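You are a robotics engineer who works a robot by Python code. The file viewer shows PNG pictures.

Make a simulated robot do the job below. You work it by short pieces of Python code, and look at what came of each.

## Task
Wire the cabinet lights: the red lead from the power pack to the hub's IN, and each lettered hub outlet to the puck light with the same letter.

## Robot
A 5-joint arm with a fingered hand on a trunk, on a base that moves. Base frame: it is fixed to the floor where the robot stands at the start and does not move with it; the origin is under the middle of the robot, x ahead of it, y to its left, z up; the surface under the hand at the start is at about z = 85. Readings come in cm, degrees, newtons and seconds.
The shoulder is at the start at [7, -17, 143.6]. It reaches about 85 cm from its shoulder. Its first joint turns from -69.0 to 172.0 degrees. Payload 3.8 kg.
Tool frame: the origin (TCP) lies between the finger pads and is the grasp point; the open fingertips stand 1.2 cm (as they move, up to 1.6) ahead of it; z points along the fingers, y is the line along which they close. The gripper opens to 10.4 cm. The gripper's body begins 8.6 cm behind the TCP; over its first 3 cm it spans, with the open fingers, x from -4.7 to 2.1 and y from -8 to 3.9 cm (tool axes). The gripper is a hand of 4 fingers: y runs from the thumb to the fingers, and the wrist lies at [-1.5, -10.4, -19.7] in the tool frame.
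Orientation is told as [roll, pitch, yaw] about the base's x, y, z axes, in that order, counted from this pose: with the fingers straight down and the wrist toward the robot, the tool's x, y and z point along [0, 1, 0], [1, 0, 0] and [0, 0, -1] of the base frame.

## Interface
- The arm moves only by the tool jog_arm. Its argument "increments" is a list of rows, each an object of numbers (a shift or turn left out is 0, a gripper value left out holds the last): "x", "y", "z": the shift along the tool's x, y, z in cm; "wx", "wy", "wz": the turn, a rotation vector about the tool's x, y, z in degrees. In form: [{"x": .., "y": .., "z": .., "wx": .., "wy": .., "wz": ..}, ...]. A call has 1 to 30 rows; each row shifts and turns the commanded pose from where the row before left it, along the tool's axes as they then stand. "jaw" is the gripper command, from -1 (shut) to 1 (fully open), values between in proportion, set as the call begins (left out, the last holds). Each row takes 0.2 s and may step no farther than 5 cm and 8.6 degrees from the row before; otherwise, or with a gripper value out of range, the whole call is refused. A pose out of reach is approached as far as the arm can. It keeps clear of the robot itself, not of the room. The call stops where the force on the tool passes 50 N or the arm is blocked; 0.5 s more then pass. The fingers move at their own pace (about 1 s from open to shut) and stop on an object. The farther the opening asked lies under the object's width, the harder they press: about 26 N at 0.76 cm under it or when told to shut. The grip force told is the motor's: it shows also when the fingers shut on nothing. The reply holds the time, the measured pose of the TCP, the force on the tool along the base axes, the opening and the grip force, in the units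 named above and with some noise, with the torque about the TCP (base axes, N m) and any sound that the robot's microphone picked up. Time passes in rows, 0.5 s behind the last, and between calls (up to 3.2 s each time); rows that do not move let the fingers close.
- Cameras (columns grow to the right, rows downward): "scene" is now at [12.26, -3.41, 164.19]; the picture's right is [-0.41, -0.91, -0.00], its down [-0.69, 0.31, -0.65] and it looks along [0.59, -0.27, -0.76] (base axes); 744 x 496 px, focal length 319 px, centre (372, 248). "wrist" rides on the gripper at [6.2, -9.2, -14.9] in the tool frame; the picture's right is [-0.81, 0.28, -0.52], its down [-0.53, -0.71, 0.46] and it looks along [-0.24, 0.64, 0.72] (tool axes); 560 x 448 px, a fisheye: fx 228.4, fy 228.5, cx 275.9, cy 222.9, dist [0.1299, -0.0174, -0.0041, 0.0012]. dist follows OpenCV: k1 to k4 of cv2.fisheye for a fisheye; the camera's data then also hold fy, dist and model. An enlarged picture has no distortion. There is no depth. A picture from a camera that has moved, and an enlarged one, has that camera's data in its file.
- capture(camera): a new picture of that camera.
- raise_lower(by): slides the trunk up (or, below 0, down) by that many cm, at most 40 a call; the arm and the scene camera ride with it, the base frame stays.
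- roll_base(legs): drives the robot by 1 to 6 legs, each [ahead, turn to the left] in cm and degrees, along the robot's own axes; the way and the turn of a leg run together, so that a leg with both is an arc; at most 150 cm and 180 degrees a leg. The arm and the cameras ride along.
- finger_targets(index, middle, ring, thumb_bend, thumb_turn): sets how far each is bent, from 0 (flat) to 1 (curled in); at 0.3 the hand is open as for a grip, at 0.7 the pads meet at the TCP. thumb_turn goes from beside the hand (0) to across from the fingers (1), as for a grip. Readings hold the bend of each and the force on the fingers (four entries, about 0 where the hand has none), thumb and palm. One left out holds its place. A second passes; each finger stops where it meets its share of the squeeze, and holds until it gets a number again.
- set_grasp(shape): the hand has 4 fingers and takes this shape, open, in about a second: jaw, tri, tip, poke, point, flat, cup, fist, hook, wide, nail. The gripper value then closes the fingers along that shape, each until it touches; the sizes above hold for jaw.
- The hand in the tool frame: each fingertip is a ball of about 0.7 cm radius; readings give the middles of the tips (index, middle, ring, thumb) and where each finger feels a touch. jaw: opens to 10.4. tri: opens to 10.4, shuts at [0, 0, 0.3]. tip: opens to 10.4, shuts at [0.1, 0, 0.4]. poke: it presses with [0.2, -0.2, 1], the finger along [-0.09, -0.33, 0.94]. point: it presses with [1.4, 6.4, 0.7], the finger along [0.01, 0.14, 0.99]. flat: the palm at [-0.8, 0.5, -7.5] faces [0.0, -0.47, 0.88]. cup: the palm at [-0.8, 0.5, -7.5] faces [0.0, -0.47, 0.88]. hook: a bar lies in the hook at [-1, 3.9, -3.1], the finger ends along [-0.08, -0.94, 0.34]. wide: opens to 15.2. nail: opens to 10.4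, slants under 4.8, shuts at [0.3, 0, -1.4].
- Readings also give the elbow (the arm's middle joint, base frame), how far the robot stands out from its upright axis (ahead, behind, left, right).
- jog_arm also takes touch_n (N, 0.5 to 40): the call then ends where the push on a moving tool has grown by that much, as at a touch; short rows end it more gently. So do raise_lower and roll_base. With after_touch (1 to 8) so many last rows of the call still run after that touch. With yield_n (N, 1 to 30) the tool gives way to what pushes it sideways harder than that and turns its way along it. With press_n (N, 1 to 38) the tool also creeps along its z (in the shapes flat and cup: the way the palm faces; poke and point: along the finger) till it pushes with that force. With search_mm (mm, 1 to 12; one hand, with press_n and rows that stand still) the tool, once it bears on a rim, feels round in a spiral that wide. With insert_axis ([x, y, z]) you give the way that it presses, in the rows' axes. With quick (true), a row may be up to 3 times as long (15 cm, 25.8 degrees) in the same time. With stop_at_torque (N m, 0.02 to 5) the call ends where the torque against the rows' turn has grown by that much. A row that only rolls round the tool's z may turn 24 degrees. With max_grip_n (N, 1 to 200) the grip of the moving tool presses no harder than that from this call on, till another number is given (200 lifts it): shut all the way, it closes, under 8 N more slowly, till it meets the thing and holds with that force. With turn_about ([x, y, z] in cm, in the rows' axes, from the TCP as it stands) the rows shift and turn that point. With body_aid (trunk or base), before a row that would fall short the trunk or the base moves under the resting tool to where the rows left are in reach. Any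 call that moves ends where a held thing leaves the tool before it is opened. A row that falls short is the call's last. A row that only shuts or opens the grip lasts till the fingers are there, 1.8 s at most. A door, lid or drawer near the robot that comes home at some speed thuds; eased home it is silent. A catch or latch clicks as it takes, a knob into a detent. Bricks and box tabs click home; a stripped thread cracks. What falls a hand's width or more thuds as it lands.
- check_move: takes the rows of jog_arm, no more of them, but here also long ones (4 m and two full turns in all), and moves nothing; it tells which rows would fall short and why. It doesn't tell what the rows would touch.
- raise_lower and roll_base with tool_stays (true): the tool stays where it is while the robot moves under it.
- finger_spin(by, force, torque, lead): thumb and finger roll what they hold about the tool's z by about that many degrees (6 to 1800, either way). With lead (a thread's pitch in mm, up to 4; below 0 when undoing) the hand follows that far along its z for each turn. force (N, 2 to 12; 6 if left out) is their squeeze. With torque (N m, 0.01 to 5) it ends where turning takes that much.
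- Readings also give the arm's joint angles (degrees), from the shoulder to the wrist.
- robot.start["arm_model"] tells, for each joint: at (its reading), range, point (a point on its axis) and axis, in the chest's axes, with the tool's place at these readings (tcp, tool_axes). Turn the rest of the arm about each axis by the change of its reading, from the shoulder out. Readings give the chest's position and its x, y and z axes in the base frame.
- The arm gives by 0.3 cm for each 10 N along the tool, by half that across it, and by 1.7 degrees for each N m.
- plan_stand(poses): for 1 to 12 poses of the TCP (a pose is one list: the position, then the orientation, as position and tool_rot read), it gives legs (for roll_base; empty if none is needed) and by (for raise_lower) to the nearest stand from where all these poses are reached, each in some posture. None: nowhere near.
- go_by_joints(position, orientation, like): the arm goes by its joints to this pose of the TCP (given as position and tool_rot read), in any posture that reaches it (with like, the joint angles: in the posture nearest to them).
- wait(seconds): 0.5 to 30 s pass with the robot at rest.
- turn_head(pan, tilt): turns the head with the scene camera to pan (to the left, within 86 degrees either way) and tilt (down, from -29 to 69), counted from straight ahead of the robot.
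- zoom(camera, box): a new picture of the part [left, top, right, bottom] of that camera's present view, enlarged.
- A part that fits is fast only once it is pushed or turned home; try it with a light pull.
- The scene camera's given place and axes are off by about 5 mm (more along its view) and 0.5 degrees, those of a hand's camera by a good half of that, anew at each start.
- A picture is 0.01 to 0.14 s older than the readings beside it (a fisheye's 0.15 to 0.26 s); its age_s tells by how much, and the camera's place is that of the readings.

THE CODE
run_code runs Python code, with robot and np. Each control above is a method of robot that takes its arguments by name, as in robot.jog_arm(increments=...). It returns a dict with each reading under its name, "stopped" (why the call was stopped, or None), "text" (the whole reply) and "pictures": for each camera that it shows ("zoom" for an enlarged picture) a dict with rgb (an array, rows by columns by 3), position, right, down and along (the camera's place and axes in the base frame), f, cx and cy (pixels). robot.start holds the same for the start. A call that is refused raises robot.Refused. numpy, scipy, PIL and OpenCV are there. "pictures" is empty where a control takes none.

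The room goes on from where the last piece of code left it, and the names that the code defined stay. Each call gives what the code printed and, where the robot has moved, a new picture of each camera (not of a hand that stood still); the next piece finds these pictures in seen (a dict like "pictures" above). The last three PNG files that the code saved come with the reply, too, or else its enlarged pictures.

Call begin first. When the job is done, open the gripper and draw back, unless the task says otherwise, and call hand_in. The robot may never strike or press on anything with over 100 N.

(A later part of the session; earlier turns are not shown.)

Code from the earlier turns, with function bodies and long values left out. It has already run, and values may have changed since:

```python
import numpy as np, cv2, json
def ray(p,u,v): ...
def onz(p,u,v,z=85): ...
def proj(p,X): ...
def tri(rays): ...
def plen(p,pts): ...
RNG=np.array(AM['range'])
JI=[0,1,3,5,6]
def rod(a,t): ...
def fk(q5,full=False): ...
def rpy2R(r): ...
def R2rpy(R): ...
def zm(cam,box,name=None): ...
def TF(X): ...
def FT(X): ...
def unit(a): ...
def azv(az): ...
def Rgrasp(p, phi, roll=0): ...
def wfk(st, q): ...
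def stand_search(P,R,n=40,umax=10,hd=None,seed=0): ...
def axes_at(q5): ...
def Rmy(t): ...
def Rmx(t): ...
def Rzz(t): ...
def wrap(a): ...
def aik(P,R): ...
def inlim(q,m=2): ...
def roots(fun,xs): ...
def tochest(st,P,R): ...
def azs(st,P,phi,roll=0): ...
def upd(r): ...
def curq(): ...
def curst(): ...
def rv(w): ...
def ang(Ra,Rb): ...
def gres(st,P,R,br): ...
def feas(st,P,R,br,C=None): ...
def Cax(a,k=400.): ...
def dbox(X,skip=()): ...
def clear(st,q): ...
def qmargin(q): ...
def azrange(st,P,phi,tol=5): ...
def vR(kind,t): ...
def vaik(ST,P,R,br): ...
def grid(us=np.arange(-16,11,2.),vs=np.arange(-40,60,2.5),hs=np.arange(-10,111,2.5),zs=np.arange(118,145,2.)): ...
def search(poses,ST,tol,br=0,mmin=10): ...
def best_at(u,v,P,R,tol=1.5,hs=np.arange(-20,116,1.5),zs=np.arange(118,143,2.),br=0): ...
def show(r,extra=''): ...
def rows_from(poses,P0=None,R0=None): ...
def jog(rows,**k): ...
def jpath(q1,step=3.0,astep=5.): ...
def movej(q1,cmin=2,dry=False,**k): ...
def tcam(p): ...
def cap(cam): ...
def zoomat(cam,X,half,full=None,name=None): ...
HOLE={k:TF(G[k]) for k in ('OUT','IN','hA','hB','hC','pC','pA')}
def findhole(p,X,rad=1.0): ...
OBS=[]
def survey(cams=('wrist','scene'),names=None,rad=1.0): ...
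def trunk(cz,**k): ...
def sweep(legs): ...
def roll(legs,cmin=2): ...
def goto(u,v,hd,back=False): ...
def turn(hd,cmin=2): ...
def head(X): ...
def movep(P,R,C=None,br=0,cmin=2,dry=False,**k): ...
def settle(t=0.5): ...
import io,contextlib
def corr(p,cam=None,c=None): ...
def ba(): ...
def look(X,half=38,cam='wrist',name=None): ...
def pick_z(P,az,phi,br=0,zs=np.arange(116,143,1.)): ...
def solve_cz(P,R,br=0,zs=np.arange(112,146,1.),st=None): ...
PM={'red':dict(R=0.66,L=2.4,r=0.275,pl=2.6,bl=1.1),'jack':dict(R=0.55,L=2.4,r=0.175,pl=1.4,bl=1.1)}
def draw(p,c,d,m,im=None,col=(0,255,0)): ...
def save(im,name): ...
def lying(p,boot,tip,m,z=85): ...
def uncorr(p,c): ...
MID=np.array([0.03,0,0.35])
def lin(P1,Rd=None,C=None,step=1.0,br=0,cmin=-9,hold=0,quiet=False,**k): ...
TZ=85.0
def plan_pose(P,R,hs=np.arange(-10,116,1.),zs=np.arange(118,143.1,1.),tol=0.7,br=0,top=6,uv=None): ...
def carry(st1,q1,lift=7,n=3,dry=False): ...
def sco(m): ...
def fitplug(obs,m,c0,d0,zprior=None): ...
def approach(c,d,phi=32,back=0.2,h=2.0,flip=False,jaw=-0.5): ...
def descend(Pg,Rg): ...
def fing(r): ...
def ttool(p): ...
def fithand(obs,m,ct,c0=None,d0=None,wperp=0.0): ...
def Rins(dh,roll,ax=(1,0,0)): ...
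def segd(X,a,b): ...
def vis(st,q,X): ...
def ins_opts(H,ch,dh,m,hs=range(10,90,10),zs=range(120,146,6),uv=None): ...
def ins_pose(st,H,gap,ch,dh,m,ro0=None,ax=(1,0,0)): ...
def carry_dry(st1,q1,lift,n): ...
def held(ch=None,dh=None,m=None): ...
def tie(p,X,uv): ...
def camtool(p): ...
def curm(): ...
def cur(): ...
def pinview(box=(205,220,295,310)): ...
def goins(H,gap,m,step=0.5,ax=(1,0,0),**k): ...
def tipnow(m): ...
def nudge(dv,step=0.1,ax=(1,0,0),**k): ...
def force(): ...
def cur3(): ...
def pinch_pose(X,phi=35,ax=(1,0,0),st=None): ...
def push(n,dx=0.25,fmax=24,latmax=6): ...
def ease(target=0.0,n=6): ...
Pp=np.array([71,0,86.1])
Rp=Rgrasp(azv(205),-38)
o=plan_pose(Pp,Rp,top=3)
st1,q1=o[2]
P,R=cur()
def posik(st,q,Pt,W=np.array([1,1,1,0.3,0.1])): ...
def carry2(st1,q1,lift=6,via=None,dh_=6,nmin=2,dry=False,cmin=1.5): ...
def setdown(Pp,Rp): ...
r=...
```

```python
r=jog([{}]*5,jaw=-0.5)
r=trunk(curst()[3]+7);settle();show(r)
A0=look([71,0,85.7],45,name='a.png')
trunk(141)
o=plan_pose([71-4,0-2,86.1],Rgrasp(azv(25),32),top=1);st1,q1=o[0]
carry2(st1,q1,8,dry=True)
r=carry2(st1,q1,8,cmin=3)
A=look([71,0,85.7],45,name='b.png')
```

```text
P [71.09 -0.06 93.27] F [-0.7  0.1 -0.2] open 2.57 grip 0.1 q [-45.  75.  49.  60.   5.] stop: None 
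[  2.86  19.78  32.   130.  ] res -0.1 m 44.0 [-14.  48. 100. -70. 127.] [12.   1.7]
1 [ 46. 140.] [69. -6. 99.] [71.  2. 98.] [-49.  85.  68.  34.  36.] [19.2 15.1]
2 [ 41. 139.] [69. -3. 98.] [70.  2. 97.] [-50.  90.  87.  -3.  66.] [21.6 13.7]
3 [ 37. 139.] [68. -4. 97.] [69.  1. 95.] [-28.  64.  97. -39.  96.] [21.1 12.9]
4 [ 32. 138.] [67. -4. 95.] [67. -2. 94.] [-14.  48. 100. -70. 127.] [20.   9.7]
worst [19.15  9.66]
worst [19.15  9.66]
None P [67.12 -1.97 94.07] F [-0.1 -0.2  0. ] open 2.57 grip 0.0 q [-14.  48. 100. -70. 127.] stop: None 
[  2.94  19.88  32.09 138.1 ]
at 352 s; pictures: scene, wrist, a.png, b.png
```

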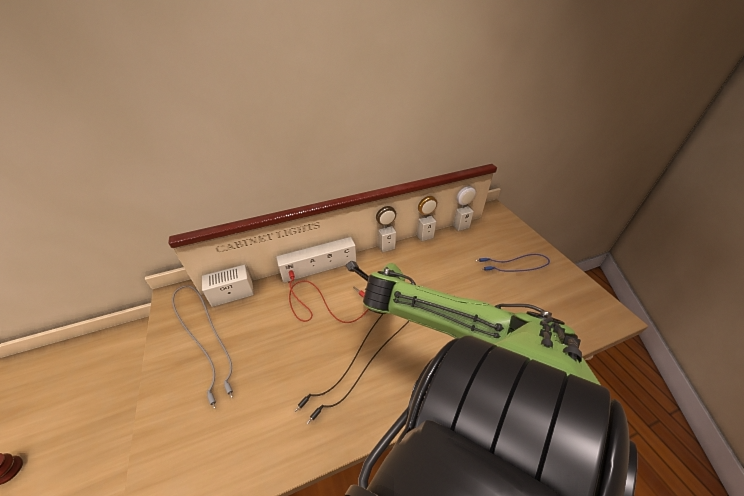

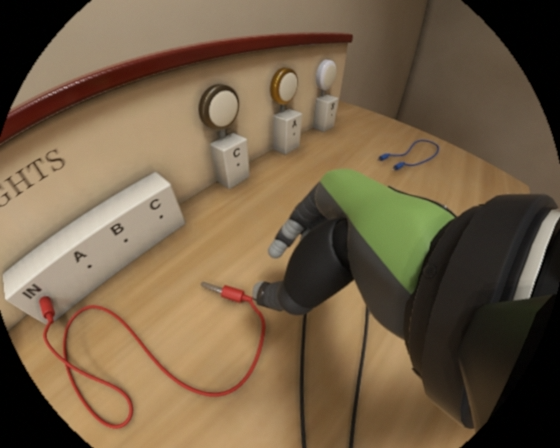

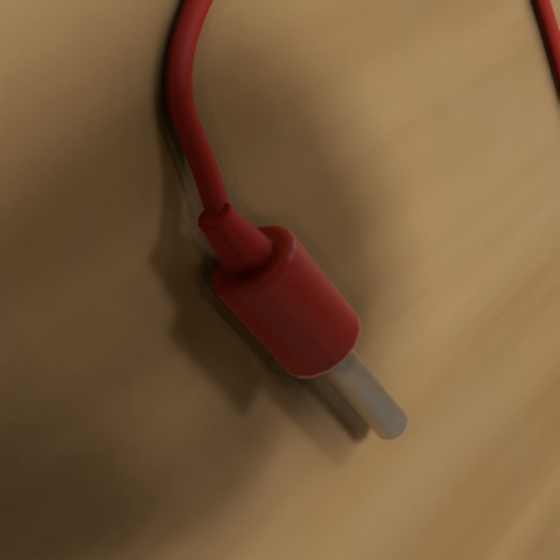

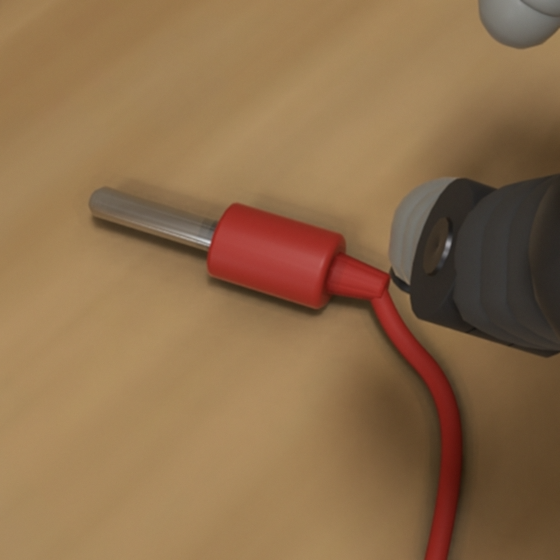

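```python
c,d=fitplug([(A0,dict(boot=(214,216),back=(252,259),tip=(393,428))),(A,dict(tip=(92,202),front=(222,241),back=(329,272),boot=(383,286)))],PM['red'],np.array([71,0,85.7]),azv(25))
lying(A,(383,286),(92,202),PM['red'],TZ)
Pg,Rg=approach(c,d,phi=32,back=0.4)
r=descend(Pg,Rg);print(Pg)
A=pinview();save(draw(A,c,d,PM['red']),'a.png')
print(proj(A,cur()[0]+cur()[1]@MID))
```

```text
fit c [71.43 -0.13 85.71] az 24.5 el -0.4 rms 0.029
centre [71.51 -0.13 85.7 ] az 24.8 len 6.4
cz [(128.6, array([ -4.,  45.,  95., -72., 120.]))]
movej n 3 clear [20.07  9.68] zmin 94.1 end [70.88 -0.39 95.54]
 P [71.   -0.49 95.35] F [ 0.5 -0.3 -0.4] open 2.57 grip 0.0 q [ -4.  45.  94. -72. 120.] stop: None 
dev 0.4 cl [14.2  3.8] P [70.89 -0.3  88.2 ] F [0.6 0.  0.1] open 2.57 grip 0.1 q [ -4.  45.  95. -73. 119.] stop: None 
 P [70.95 -0.29 86.78] F [-0.5 -0.  -0.6] open 2.57 grip 0.0 q [ -4.  45.  95. -73. 119.] stop: None 
dev 0.7 cl [12.   1.5] P [71.07 -0.2  86.29] F [-0.  -0.4  2.4] open 2.63 grip 0.0 q [ -3.  44.  94. -72. 118.] stop: stopped in row 10: the force on the tool changed by as much as was asked; the commanded pose now lies on the row's line, as far along as the tool got 
[1.4, 0.0, 0.0, 0.0, 0.6, 0.1] [[-0.58, 2.09, 1.07], None, None, [-0.6, -2.22, 1.12]]
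[70.88 -0.38 86.08]
[403.45 303.37]
at 360 s; pictures: scene, wrist, a.png
```

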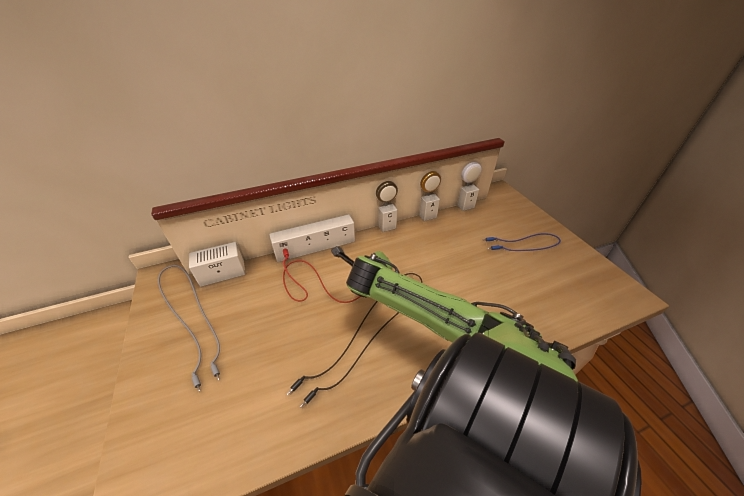

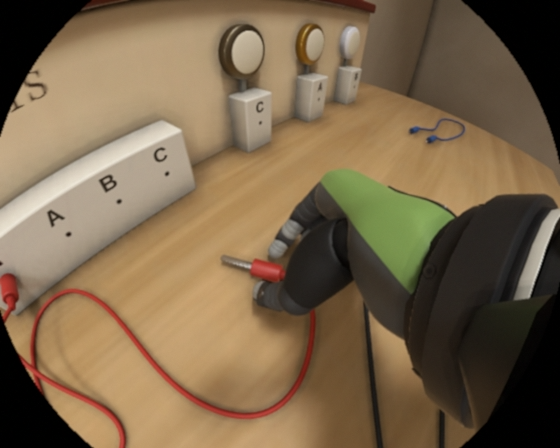

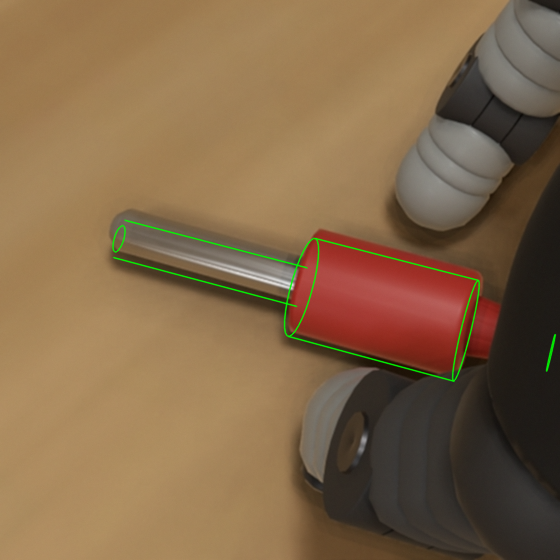

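```python
r=jog([{}]*8,jaw=-1,max_grip_n=200);show(r);fing(r)
r=trunk(curst()[3]+7);r=settle(1);show(r);fing(r)
A=pinview();save(A['rgb'],'a.png')
ch,dh=np.array([0.35,0,0.55]),unit([np.cos(np.radians(33)),0,np.sin(np.radians(33))])
ins_opts(HOLE['OUT'],ch,dh,PM['red'],hs=range(20,90,8),zs=range(118,140,6))
```

```text
P [71.02 -0.23 86.29] F [-0.2  0.2  2. ] open 0.79 grip 12.2 q [ -3.  44.  94. -72. 118.] stop: None 
   tips [0.12, 1.13, 0.42] [0.04, -1.25, 0.26] ff [15.4, 0.0, 0.0, 0.0, 14.8, 0.1] touch [[-0.05, 0.72, 0.4], None, None, [-0.01, -0.78, 0.39]]
 P [70.92 -0.36 93.25] F [ 0.2 -0.  -0.2] open 0.81 grip 11.5 q [ -3.  44.  94. -72. 118.] stop: None 
   tips [0.22, 1.15, 0.43] [0.29, -1.33, 0.29] ff [11.1, 0.0, 0.1, 0.1, 10.9, 0.1] touch [[0.22, 0.64, 0.57], None, None, [0.2, -0.85, 0.42]]
20 118 roll -56->-55 [ 61.  -2.  41. -73. 136.] m 19 cl [12.   1.8] vis tip -0.7 front 0.1
20 124 roll -56->-55 [ 61.  -2.  28. -61. 136.] m 20 cl [12.6  1.8] vis tip -0.8 front -0.2
28 118 roll -51->-50 [ 56.   6.  52. -81. 137.] m 27 cl [9.3 1.9] vis tip -1.2 front -0.3
28 124 roll -51->-50 [ 53.   6.  44. -71. 138.] m 28 cl [12.6  1.9] vis tip -1.5 front -0.7
28 130 roll -51->-51 [ 55.   5.  28. -57. 138.] m 26 cl [12.6  1.9] vis tip -1.7 front -0.9
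36 118 roll -45->-45 [ 52.  14.  60. -88. 138.] m 21 cl [7.9 1.9] vis tip -1.9 front -1.5
36 124 roll -45->-45 [ 49.  14.  53. -78. 140.] m 30 cl [12.4  1.9] vis tip -2.6 front -1.6
36 130 roll -46->-46 [ 48.  13.  42. -66. 140.] m 30 cl [12.6  1.9] vis tip -2.7 front -2.0
44 118 roll -37->-38 [ 48.  23.  65. -93. 140.] m 15 cl [7.2 1.9] vis tip -3.4 front -2.7
44 124 roll -38->-38 [ 44.  22.  59. -84. 141.] m 24 cl [11.6  1.9] vis tip -3.3 front -2.9
44 130 roll -39->-39 [ 43.  21.  50. -73. 143.] m 27 cl [12.6  1.9] vis tip -4.0 front -2.8
44 136 roll -41->-41 [ 45.  20.  33. -58. 144.] m 25 cl [12.6  1.8] vis tip -4.0 front -3.2
52 118 roll -29->-30 [ 44.  32.  67. -99. 140.] m 10 cl [7.3 1.9] vis tip -4.5 front -3.4
52 124 roll -29->-30 [ 40.  31.  62. -90. 143.] m 19 cl [11.5  1.9] vis tip -5.2 front -4.1
52 130 roll -31->-32 [ 38.  29.  54. -79. 145.] m 24 cl [12.6  1.8] vis tip -4.6 front -4.4
52 136 roll -33->-34 [ 39.  27.  40. -65. 147.] m 22 cl [12.6  1.8] vis tip -4.7 front -4.1
60 118 roll -19->-21 [  39.   41.   68. -103.  141.] m 5 cl [7.9 1.9] vis tip -4.5 front -5.4
60 124 roll -20->-21 [ 35.  39.  62. -94. 144.] m 14 cl [12.1  1.9] vis tip -3.9 front -5.0
60 130 roll -22->-23 [ 33.  37.  54. -84. 147.] m 22 cl [12.6  1.8] vis tip -3.8 front -4.5
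60 136 roll -25->-26 [ 34.  34.  42. -71. 150.] m 19 cl [12.6  1.8] vis tip -4.2 front -4.4
68 124 roll -9->-11 [ 29.  47.  61. -98. 145.] m 10 cl [12.6  1.9] vis tip -2.7 front -3.7
68 130 roll -11->-14 [ 28.  44.  52. -88. 149.] m 19 cl [12.6  1.8] vis tip -2.8 front -3.5
68 136 roll -15->-18 [ 29.  41.  41. -75. 152.] m 17 cl [12.6  1.8] vis tip -3.0 front -3.8
76 124 roll 4->0 [  23.   53.   56. -101.  145.] m 6 cl [12.7  1.9] vis tip -1.6 front -2.6
76 130 roll 0->-3 [ 23.  50.  47. -90. 149.] m 16 cl [12.6  1.8] vis tip -1.6 front -2.8
84 124 roll 16->12 [  17.   58.   48. -101.  145.] m 5 cl [12.6  1.6] vis tip -0.7 front -1.8
84 130 roll 11->7 [ 19.  54.  38. -90. 149.] m 15 cl [13.   1.7] vis tip -1.0 front -1.9
84 136 roll 5->-1 [ 24.  51.  24. -74. 153.] m 16 cl [12.7  1.8] vis tip -1.5 front -2.5
at 364 s; pictures: scene, wrist, a.png
```

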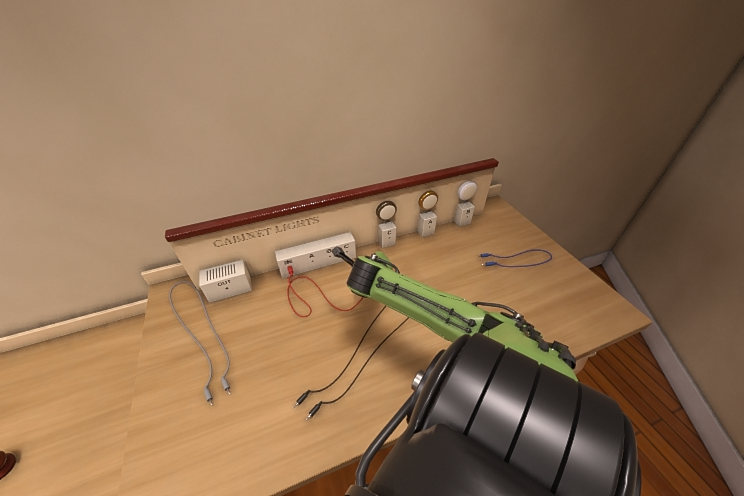

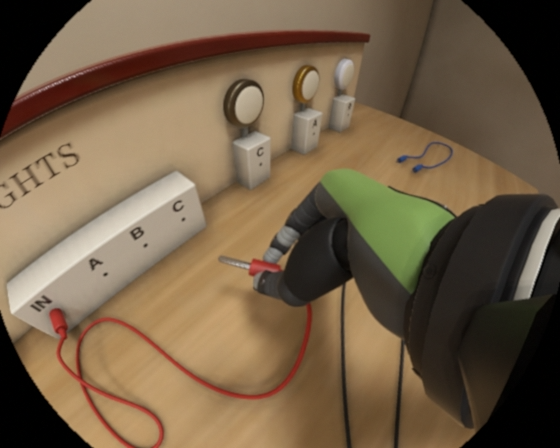

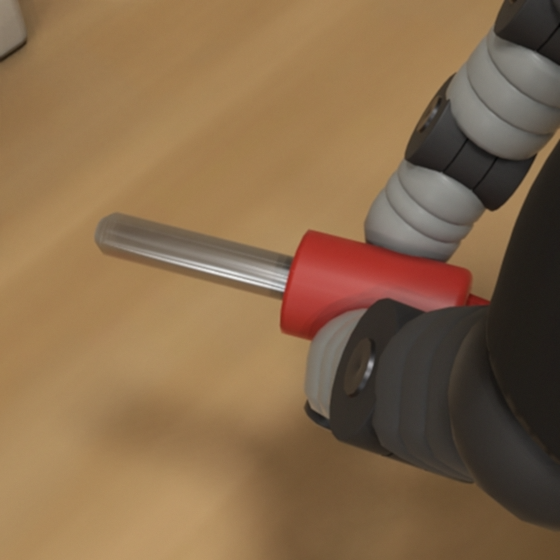

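```python
def ctact(r):
    t=r['touch'];return (np.array(t[0])+np.array(t[3]))/2
def meanct(n=4):
    cs=[]
    for i in range(n):
        r=settle();t=r.get('touch')
        if t and t[0] and t[3]: cs.append(ctact(r))
    return np.mean(cs,0)
ct=meanct();print(ct)
ch,dh=fithand([(A,dict(tip=(98,233),front=(295,284),back=(460,322)))],PM['red'],ct,wperp=0.3);held(ch,dh,PM['red'])
st1=curst();st1[2]=20;st1[3]=120
P,R,q1,ro=ins_pose(st1,HOLE['OUT'],5,ch,dh,PM['red']);print(P,q1,ro)
via=[[66,8,95],[66,25,95]]
carry2(st1,q1,5,via=via,nmin=6,dry=True)
r=carry2(st1,q1,5,via=via,nmin=6);fing(r)
head(HOLE['OUT'])
```

```text
[ 0.19 -0.1   0.45]
in hand c [ 0.33 -0.09  0.54] phi 25.3 side -4.3 rms 0.015
[74.44 35.57 89.2 ] [ 49.55  -4.75  63.16 -92.64 134.09] -52.03758386766877
1 [ 30. 134.] [70. -3. 93.] [68.  7. 94.] [ -2.  38. 107. -78. 121.] [15.7  8.2]
2 [ 28. 132.] [67.  4. 94.] [66. 13. 95.] [  3.  28. 112. -84. 124.] [11.2  8.7]
3 [ 26. 131.] [66. 11. 95.] [66. 19. 95.] [ 11.  16. 111. -89. 126.] [7.6 7.9]
4 [ 24. 129.] [66. 17. 95.] [66. 26. 95.] [ 20.   5. 106. -95. 129.] [6.1 7.6]
5 [ 22. 127.] [66. 24. 95.] [70. 32. 95.] [ 35.  -1.  87. -98. 131.] [6.2 7.6]
6 [ 20. 125.] [70. 29. 95.] [74. 36. 94.] [ 50.  -5.  63. -93. 134.] [8.7 4.2]
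worst [6.1 4.2]
worst [6.1 4.2]
None P [74.48 35.79 94.23] F [ 0.3 -0.5 -0.2] open 0.73 grip 11.6 q [ 50.  -5.  62. -92. 134.] stop: None 
[  2.89  19.8   19.97 125.26]
   tips [0.07, 0.85, 0.39] [0.35, -1.31, 0.24] ff [10.0, 0.0, 0.1, 0.0, 10.0, 0.1] touch [[-0.06, 0.46, 0.52], None, None, [0.14, -0.76, 0.52]]
at 386 s; pictures: scene, wrist
```

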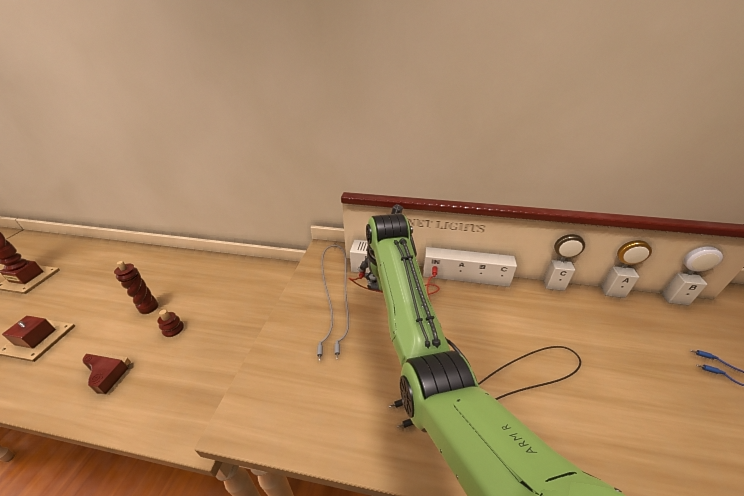

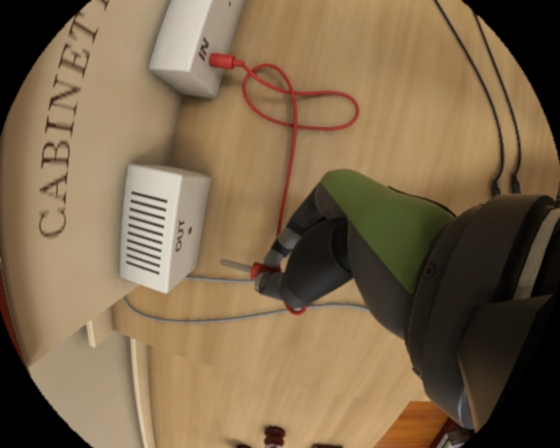

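```python
r=trunk(120.2);r=settle();show(r);fing(r)
A=pinview();save(A['rgb'],'a.png')
P,R=cur();B=look(P+[3,0,0],40,'scene',name='b.png')
```

```text
P [74.54 35.77 89.18] F [-0.1  0.4 -0.1] open 0.64 grip 11.5 q [ 50.  -5.  62. -92. 134.] stop: None 
   tips [0.07, 0.85, 0.39] [0.09, -1.26, 0.36] ff [9.3, 0.0, 0.0, 0.0, 9.5, 0.1] touch [[0.06, 0.44, 0.55], None, None, [-0.02, -0.85, 0.49]]
at 388 s; pictures: scene, wrist, a.png, b.png
```

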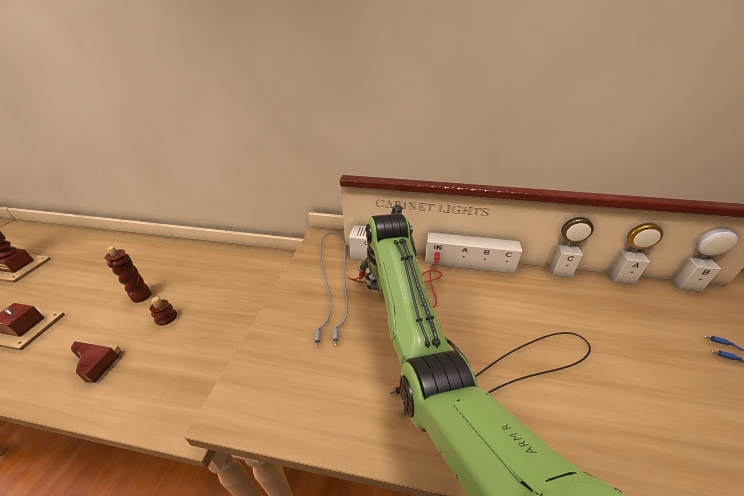

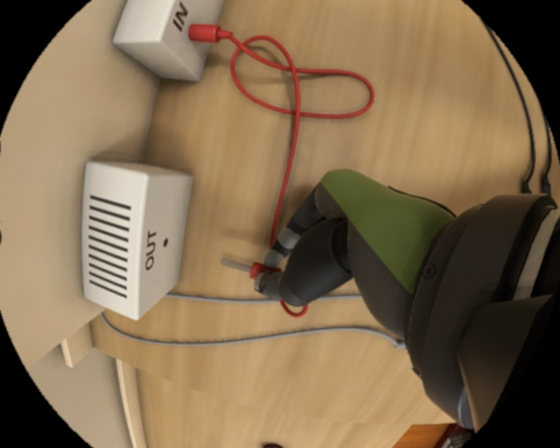

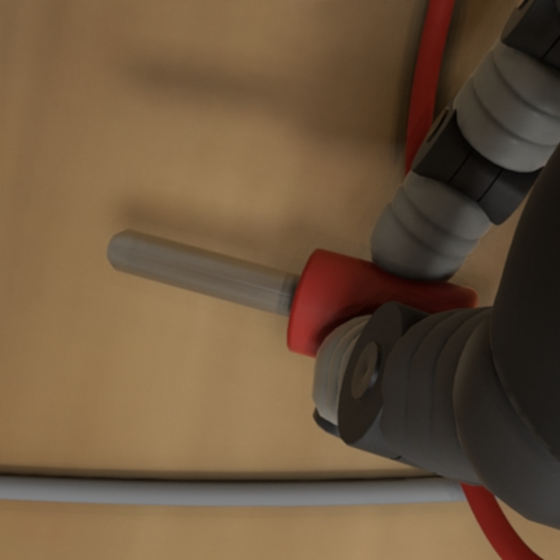

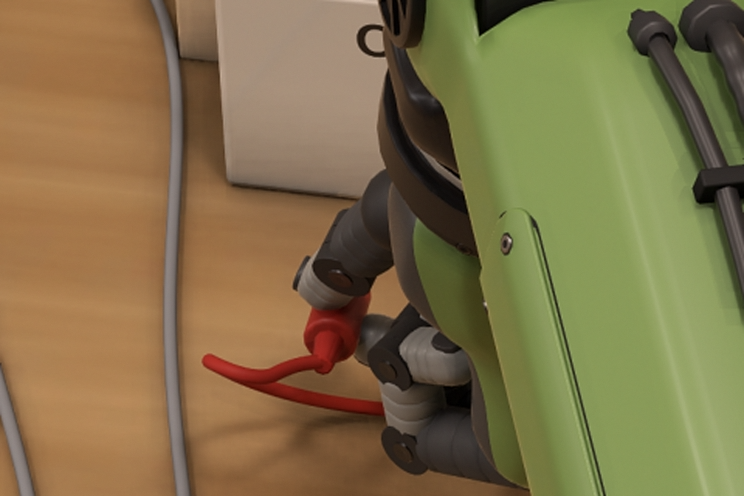

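```python
ch,dh=fithand([(A,dict(tip=(110,249),front=(303,302))),(B,dict(boot=(324,367),back=(331,335)))],PM['red'],np.array([-0.1,-0.2,0.7]),wperp=0.0)
save(np.hstack([draw(ttool(A),ch,dh,PM['red'])[32:528],draw(ttool(B),ch,dh,PM['red'])[:,172:572]]),'a.png')
P,R=cur();print(R@dh,P+R@(ch+4*dh))
W=look(HOLE['OUT'],30);b=findhole(W,HOLE['OUT']);print(b,onz(W,*b[0],88.95))
for o in OBS:
    if o['k']=='OUT': print(o['cam'],o['ep'],onz(corr(o['p']),*o['uv'],88.95))
```

```text
in hand c [ 0.08 -0.22  0.59] phi 26.4 side -3.5 rms 0.016
[ 1.    0.01 -0.03] [78.82 36.36 88.9 ]
(array([285.01, 313.64]), np.float64(0.12080066212150008), np.float64(0.2911678015406382)) [83.99 36.02 88.95]
scene 0 [84.03 35.85 88.95]
scene 1 [84.01 35.89 88.95]
wrist 1 [84.02 35.99 88.95]
wrist 1 [84.01 35.86 88.95]
at 388 s; pictures: a.png
```

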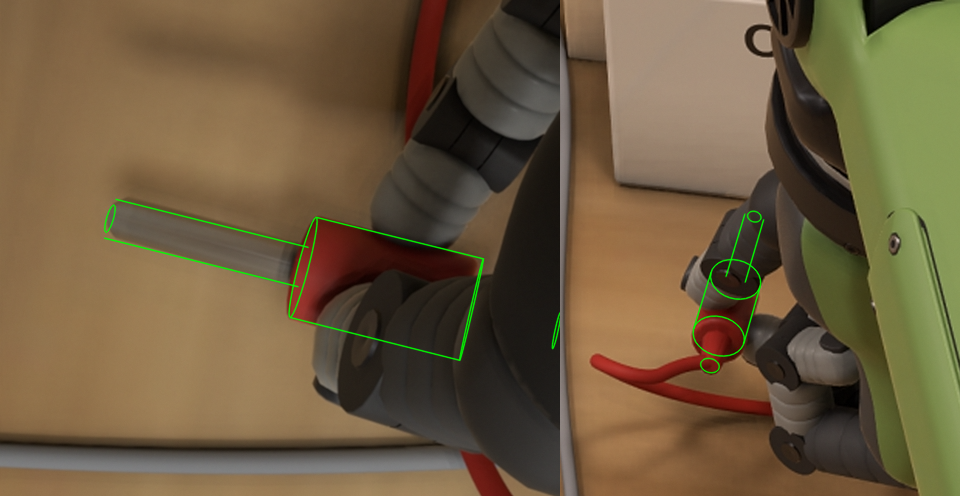

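```python
HOLE['OUT']=np.array([84.0,36.0,88.95]);held()
r=goins(HOLE['OUT'],0.45,PM['red'],step=0.6,touch_n=4,max_grip_n=6);fing(r)
A=pinview((190,215,280,305));save(draw(ttool(A),ch,dh,PM['red']),'a.png');save(A['rgb'],'c.png')
B=look(HOLE['OUT']-[3,0,0],40,'scene');save(B['rgb'],'b.png')
```

```text
dev 1.2 cl [9.2 2.4] P [76.47 35.69 89.05] F [-0.5  0.8 -0.5] open 0.0 grip 3.8 q [ 54.  -4.  54. -88. 134.] stop: stopped in row 5: the held thing left the tool; the commanded pose is now the measured one 
   tip [80.81 36.19 88.8 ] dir [1.0, 0.005, -0.017] roll -50.7
   tips [0.11, 0.51, 0.49] [-0.01, -0.7, 0.43] ff [0.0, 0.1, 0.0, 0.0, 0.1, 0.0] touch None
at 390 s; pictures: scene, wrist, a.png, c.png, b.png
```

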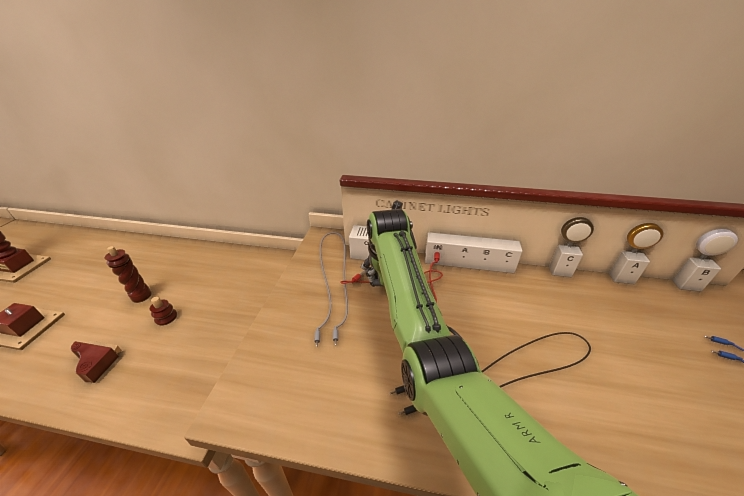

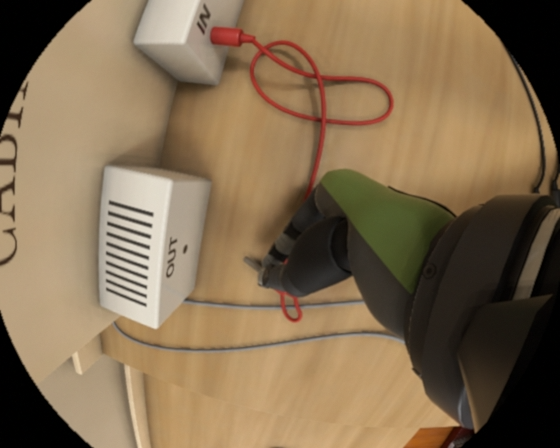

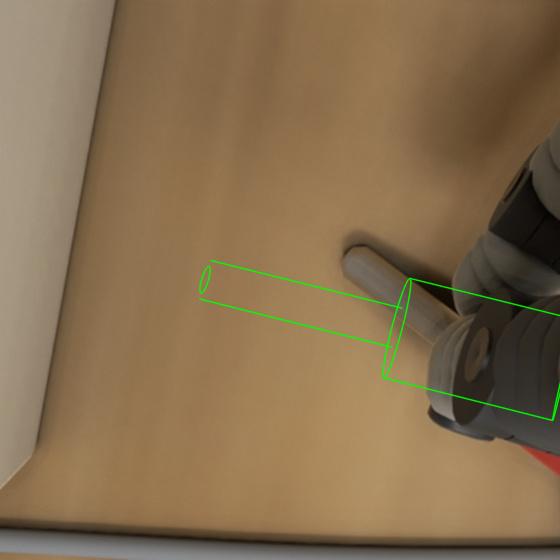

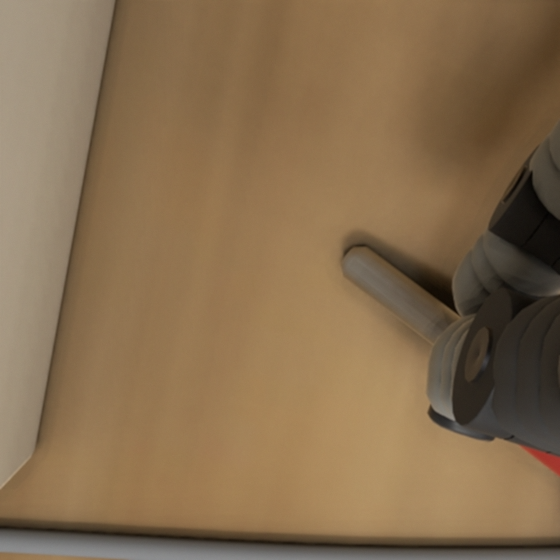

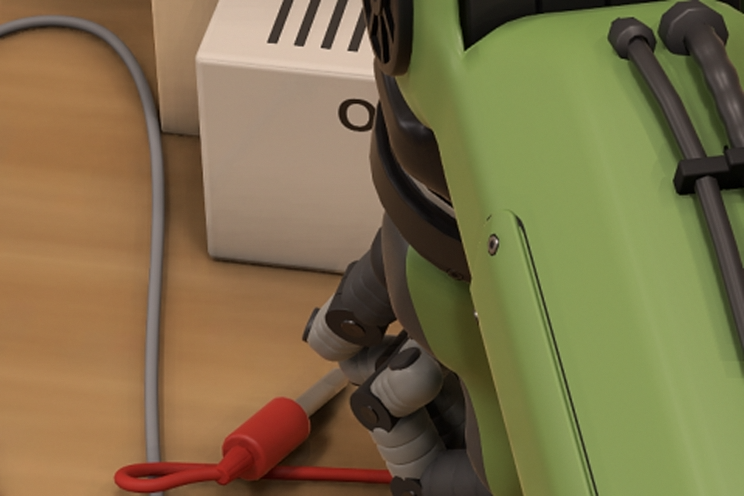

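```python
r=trunk(curst()[3]+4);r=jog([{}]*4,jaw=-0.5,max_grip_n=200)
P,R=cur();r=lin(P+[-7,-1,1],R,C=Cax([1,0,0],20),step=1.5);settle()
A=look([74.5,38,86],45,name='a.png');B=look([74.5,38,86],36,'scene',name='b.png')
```

```text
dev 2.7 cl [8.2 6.7] P [69.41 34.66 94.08] F [-0.   0.6 -0.4] open 2.5 grip 0.1 q [  41.   -6.   82. -102.  135.] stop: None
at 395 s; pictures: scene, wrist, a.png, b.png
```

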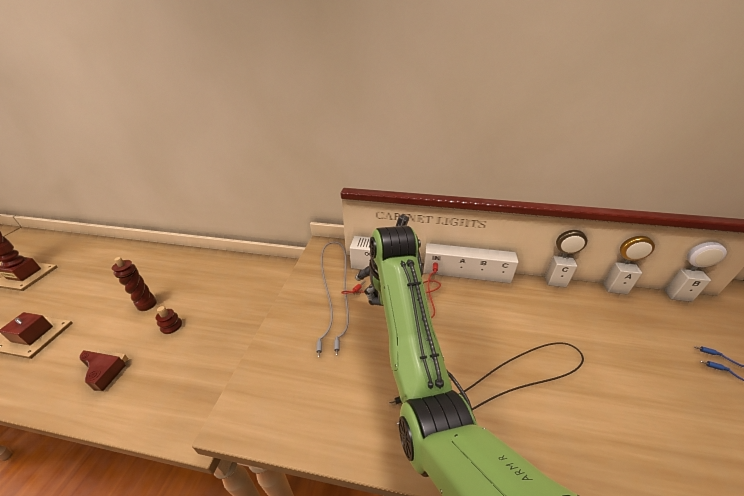

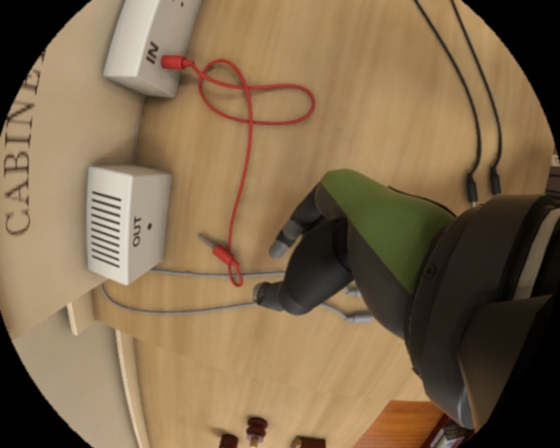

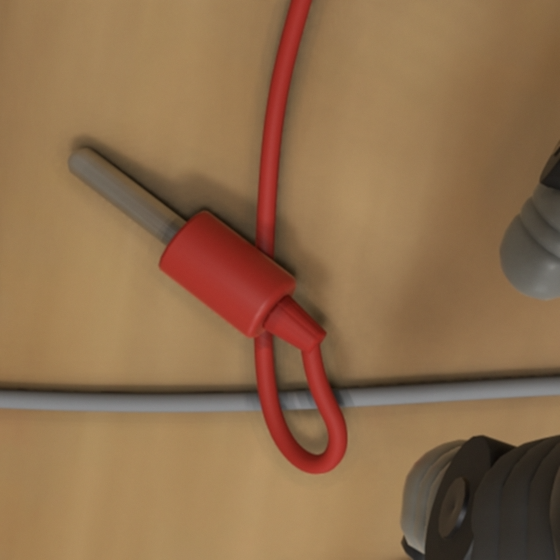

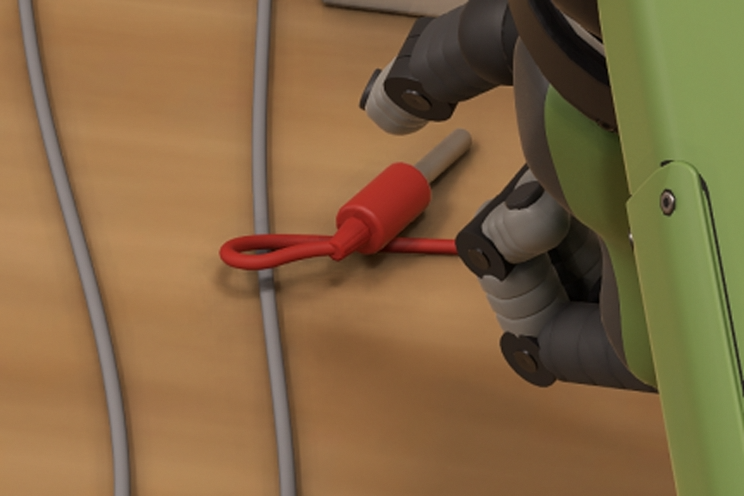

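```python
c,d=fitplug([(A,dict(tip=(75,156),front=(184,240),back=(273,309),boot=(315,341))),(B,dict(tip=(465,136),back=(360,229),boot=(337,251)))],PM['red'],np.array([74.5,38,86]),azv(-25))
save(np.hstack([draw(A,c,d,PM['red'])[32:528],draw(B,c,d,PM['red'])[:,172:572]]),'a.png')
for phi in (32,24):
    print(phi);o=plan_pose(c,Rgrasp(unit(d*[1,1,0]),phi),top=3,tol=2)
k,i=search([(c,Rgrasp(unit(d*[1,1,0]),28))],grid(us=np.arange(-16,11,2.),vs=np.arange(0,60,2.5)),[1.5],0,5)
for j in np.argsort(-i[:,1])[:8]: print(k[j],i[j])
```

```text
fit c [75.71 38.08 85.9 ] az -20.2 el -10.6 rms 0.032
32
[  2.84  19.78  80.   127.  ] res -2.0 m 8.0 [  30.   46.   39. -105.  164.] [11.2  1. ]
[  2.84  19.78  81.   127.  ] res 0.0 m 8.0 [  29.   48.   39. -106.  164.] [11.2  1.5]
[  2.84  19.78  80.   126.  ] res -0.9 m 7.0 [  29.   47.   42. -108.  164.] [11.2  1.3]
24
[  2.84  19.78  82.   129.  ] res 1.1 m 15.0 [ 37.  48.  23. -98. 157.] [12.2  2.3]
[  2.84  19.78  81.   129.  ] res -1.0 m 15.0 [ 39.  47.  22. -97. 157.] [12.2  1.8]
[  2.84  19.78  80.   128.  ] res -0.6 m 14.0 [  37.   47.   27. -101.  157.] [12.2  1.9]
[ -6.   57.5  55.  124. ] [-0.36 30.59]
[ -4.  55.  55. 128.] [-0.53 29.87]
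[ -4.   52.5  57.5 128. ] [ 1.17 28.05]
[ -8.  55.  60. 120.] [ 1.25 27.83]
[ -4.   55.   57.5 130. ] [ 0.51 27.59]
[ -4.   57.5  52.5 126. ] [ 0.41 27.35]
[ -8.   57.5  57.5 118. ] [ 1.44 27.08]
[ -6.   50.   62.5 126. ] [ 1.5  26.84]
at 395 s; pictures: a.png
```

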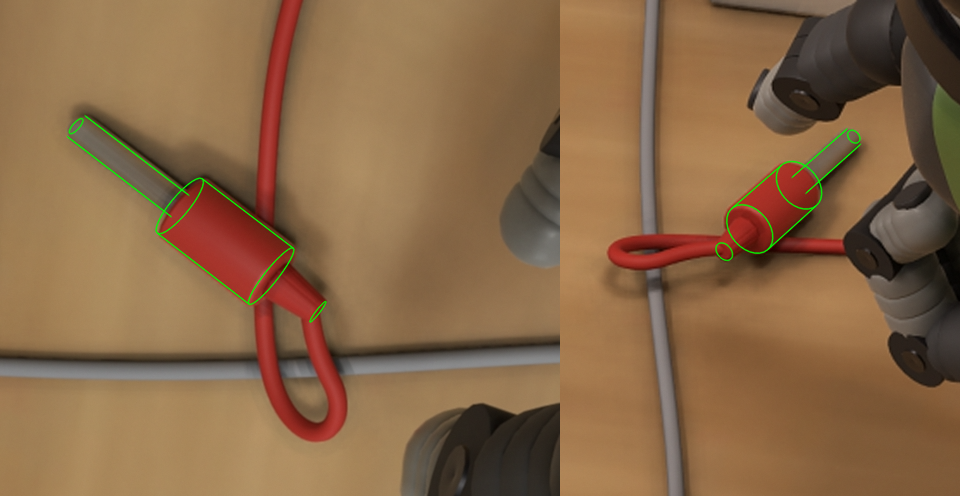

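```python
print('red cord',[onz(A,*q,85.18).round(2) for q in [(265,235),(268,170),(278,90),(300,5)]])
print('gray',[onz(A,*q,85.18).round(2) for q in [(100,401),(200,402),(400,393)]])
Rg=Rgrasp(azv(-8),24);o=plan_pose(c+0.15*d-Rg@MID,Rg,top=5,tol=0.8)
st1,q1=o[0]
carry2(st1,q1,8,dry=True,via=[[68,36,96]])
```

```text
red cord [array([75.22, 37.37, 85.18]), array([75.4 , 35.97, 85.18]), array([75.5 , 34.26, 85.18]), array([75.37, 32.44, 85.18])]
gray [array([78.09, 41.99, 85.18]), array([75.94, 41.44, 85.18]), array([71.77, 40.1 , 85.18])]
[  2.84  19.78  79.   133.  ] res -0.6 m 20.0 [ 29.  44.  33. -93. 152.] [13.6  2.2]
[  2.84  19.78  80.   134.  ] res -0.7 m 19.0 [ 30.  44.  29. -90. 153.] [13.6  2.2]
[  2.84  19.78  82.   135.  ] res 0.5 m 19.0 [ 30.  45.  24. -86. 153.] [13.6  2.4]
[  2.84  19.78  78.   131.  ] res 0.4 m 17.0 [ 28.  45.  40. -98. 152.] [13.6  2.4]
[  2.84  19.78  77.   130.  ] res -0.4 m 14.0 [  28.   44.   43. -101.  151.] [13.6  2.3]
1 [ 26. 126.] [67. 42. 96.] [70. 32. 95.] [  37.    3.   89. -106.  136.] [8.3 8.4]
2 [ 32. 127.] [68. 39. 97.] [69. 32. 96.] [  35.    8.   92. -110.  138.] [9.4 9.4]
3 [ 38. 129.] [67. 39. 97.] [69. 33. 96.] [  33.   14.   91. -111.  140.] [10.9 10. ]
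4 [ 44. 131.] [68. 40. 98.] [70. 33. 96.] [  31.   21.   88. -111.  141.] [12.6 10.1]
5 [ 49. 132.] [69. 40. 97.] [71. 33. 95.] [  29.   26.   83. -111.  143.] [14.6 10.3]
6 [ 55. 134.] [70. 40. 97.] [72. 33. 95.] [  28.   31.   75. -111.  145.] [17.  10.5]
7 [ 61. 136.] [71. 41. 97.] [74. 34. 95.] [  36.   35.   54. -111.  147.] [14.4  8.2]
8 [ 67. 138.] [72. 41. 97.] [74. 34. 95.] [  35.   39.   44. -107.  149.] [13.1  6.9]
9 [ 73. 139.] [73. 41. 96.] [75. 34. 94.] [  32.   43.   37. -100.  151.] [13.1  6.9]
10 [ 79. 141.] [74. 42. 96.] [76. 38. 94.] [ 29.  44.  33. -93. 152.] [15.6  9.1]
worst [8.26 6.86]
at 395 s; pictures: none, as the robot has not moved
```

```python
Rg=Rgrasp(azv(-20),24);Xg=c-0.55*d;print(Xg);o=plan_pose(Xg-Rg@MID,Rg,top=4,tol=1.0)
st1,q1=o[0]
r=carry2(st1,q1,7,via=[[68,36,96]]);head([78,36,87])
A=look(c,45,name='a.png');save(draw(A,c,d,PM['red']),'a.png')
```

```text
[75.2  38.26 86.  ]
[  2.84  19.78  81.   130.  ] res 0.6 m 14.0 [ 36.  47.  26. -99. 158.] [12.1  2.6]
[  2.84  19.78  80.   129.  ] res 0.7 m 13.0 [  35.   47.   30. -102.  158.] [12.1  2.6]
[  2.84  19.78  79.   128.  ] res 0.3 m 10.0 [  35.   46.   33. -105.  158.] [12.1  2.5]
[  2.84  19.78  78.   127.  ] res -0.5 m 8.0 [  36.   46.   36. -107.  157.] [12.1  2.4]
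worst [8.07 2.92]
None P [75.36 38.1  93.46] F [0.2 0.3 0.2] open 2.5 grip 0.0 q [ 36.  47.  26. -99. 158.] stop: None 
[  2.84  19.76  80.93 137.01]
at 434 s; pictures: scene, wrist, a.png
```

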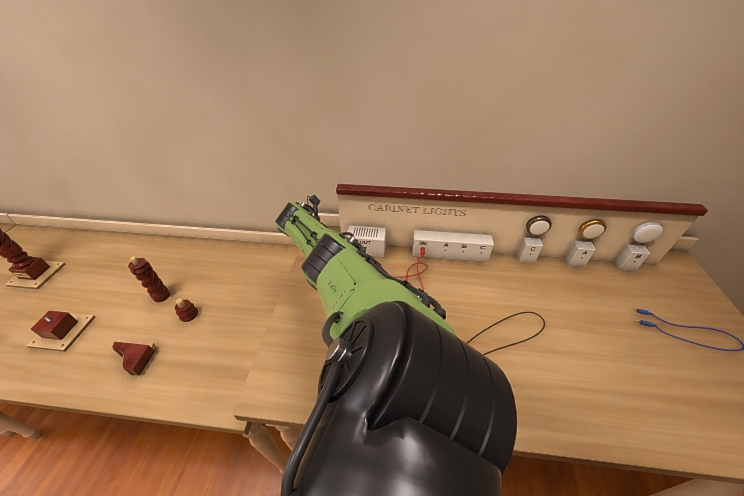

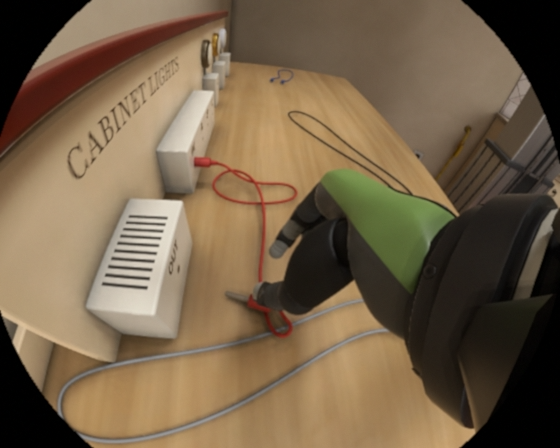

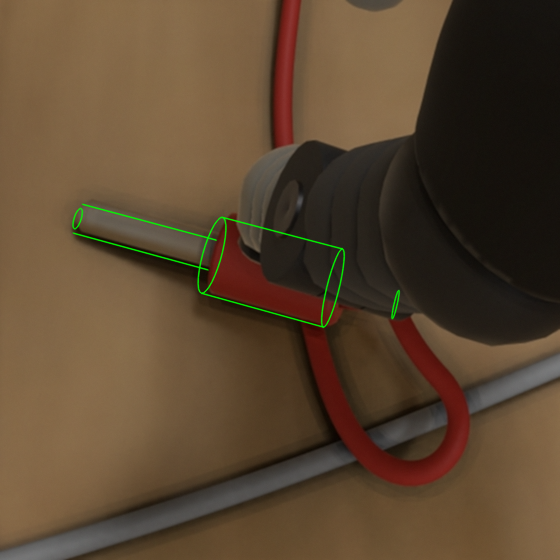

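```python
Pg=Xg-0.1*d-Rg@MID+[0,0,-0.2]
r=jog([{}]*3,jaw=-0.57)
r=trunk(curst()[3]-(cur3()[0][2]-Pg[2]-1.6),touch_n=3);show(r)
P,R=cur3();Pc=cur()[0];r=lin(Pc+[Pg[0]-P[0],Pg[1]-P[1],0],Rg,C=Cax(Rg[:,1],10),step=0.3)
r=trunk(curst()[3]-1.0,touch_n=3);show(r)
P,R=cur3();Pc=cur()[0];r=lin(Pc+[0,0,Pg[2]-P[2]],R,C=Cax(Rg[:,1],10),step=0.07,touch_n=2.5);fing(r);print(Pg,cur3()[0])
A=pinview();save(draw(A,c,d,PM['red']),'a.png')
```

```text
P [75.24 38.03 87.79] F [ 0.1  0.1 -0.3] open 2.23 grip 0.0 q [ 36.  47.  26. -99. 158.] stop: None 
dev 0.4 cl [12.3  4. ] P [74.93 38.32 87.74] F [ 0.7 -1.4 -0.2] open 2.23 grip 0.0 q [ 37.  46.  25. -99. 158.] stop: None 
 P [75.1  38.25 86.76] F [-0.2 -0.5  0.3] open 2.23 grip 0.0 q [ 37.  46.  25. -99. 158.] stop: None 
dev 0.3 cl [12.1  2.3] P [75.05 38.59 86.27] F [-1.2 -0.7  1.3] open 2.32 grip 0.1 q [ 37.  46.  25. -99. 158.] stop: stopped in row 9: the force on the tool changed by as much as was asked; the commanded pose now lies on the row's line, as far along as the tool got 
   tips [-0.03, 1.81, 0.36] [0.0, -1.85, 0.29] ff [0.0, 0.0, 0.0, 0.0, 1.0, 0.0] touch [None, None, None, [-0.59, -2.0, 1.14]]
[74.95 38.35 86.13] [75.07 38.47 86.25]
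at 443 s; pictures: scene, wrist, a.png
```

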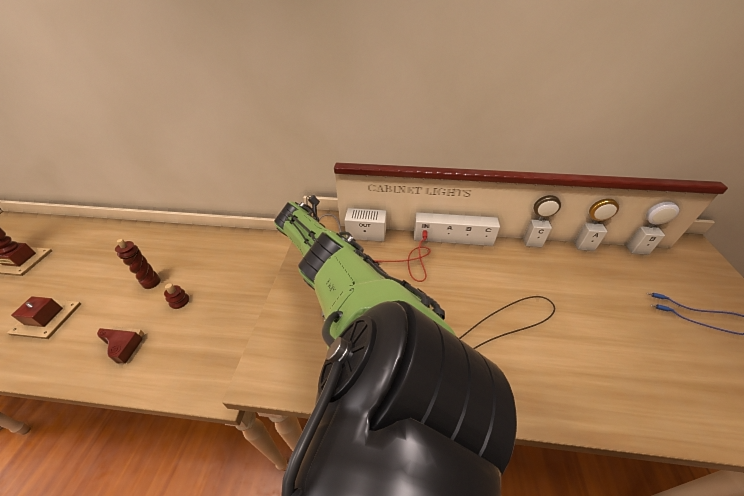

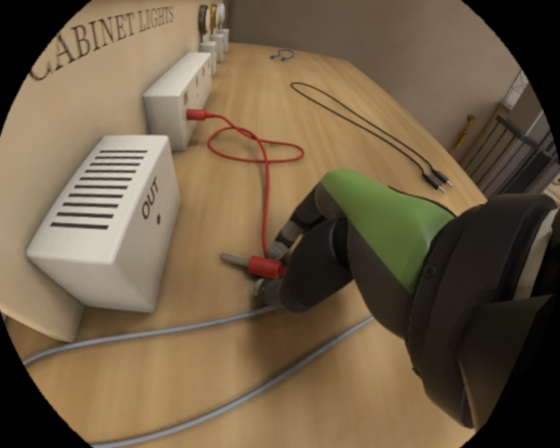

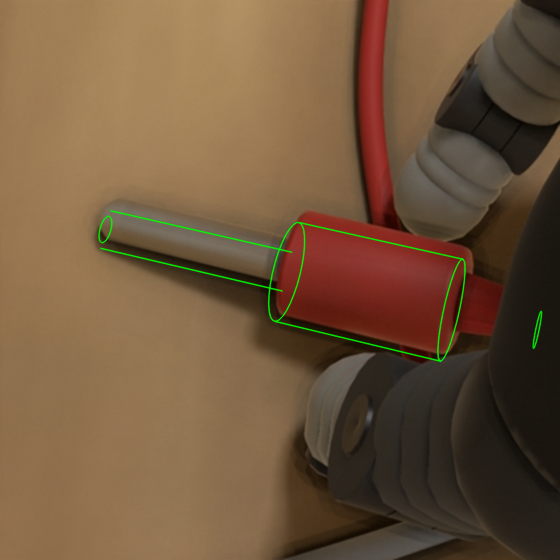

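```python
r=jog([{}]*7,jaw=-1,max_grip_n=200);show(r);fing(r)
r=trunk(curst()[3]+3.0);show(r);fing(r)
A=pinview();save(A['rgb'],'a.png');ct=ctact(r)
```

```text
P [75.08 38.61 86.29] F [-0.1 -0.3  1.1] open 0.91 grip 11.7 q [ 37.  46.  25. -98. 158.] stop: None 
   tips [0.1, 1.16, 0.33] [-0.09, -1.2, 0.31] ff [11.2, 0.0, 0.1, 0.0, 12.6, 0.0] touch [[0.12, 0.7, 0.33], None, None, [-0.07, -0.74, 0.26]]
 P [75.14 38.43 89.13] F [ 0.6 -0.4 -0.8] open 0.91 grip 11.4 q [ 37.  46.  25. -99. 158.] stop: None 
   tips [0.1, 1.09, 0.37] [-0.09, -1.2, 0.31] ff [10.9, 0.0, 0.0, 0.0, 11.2, 0.0] touch [[0.11, 0.76, 0.23], None, None, [-0.04, -0.64, 0.18]]
at 446 s; pictures: scene, wrist, a.png
```

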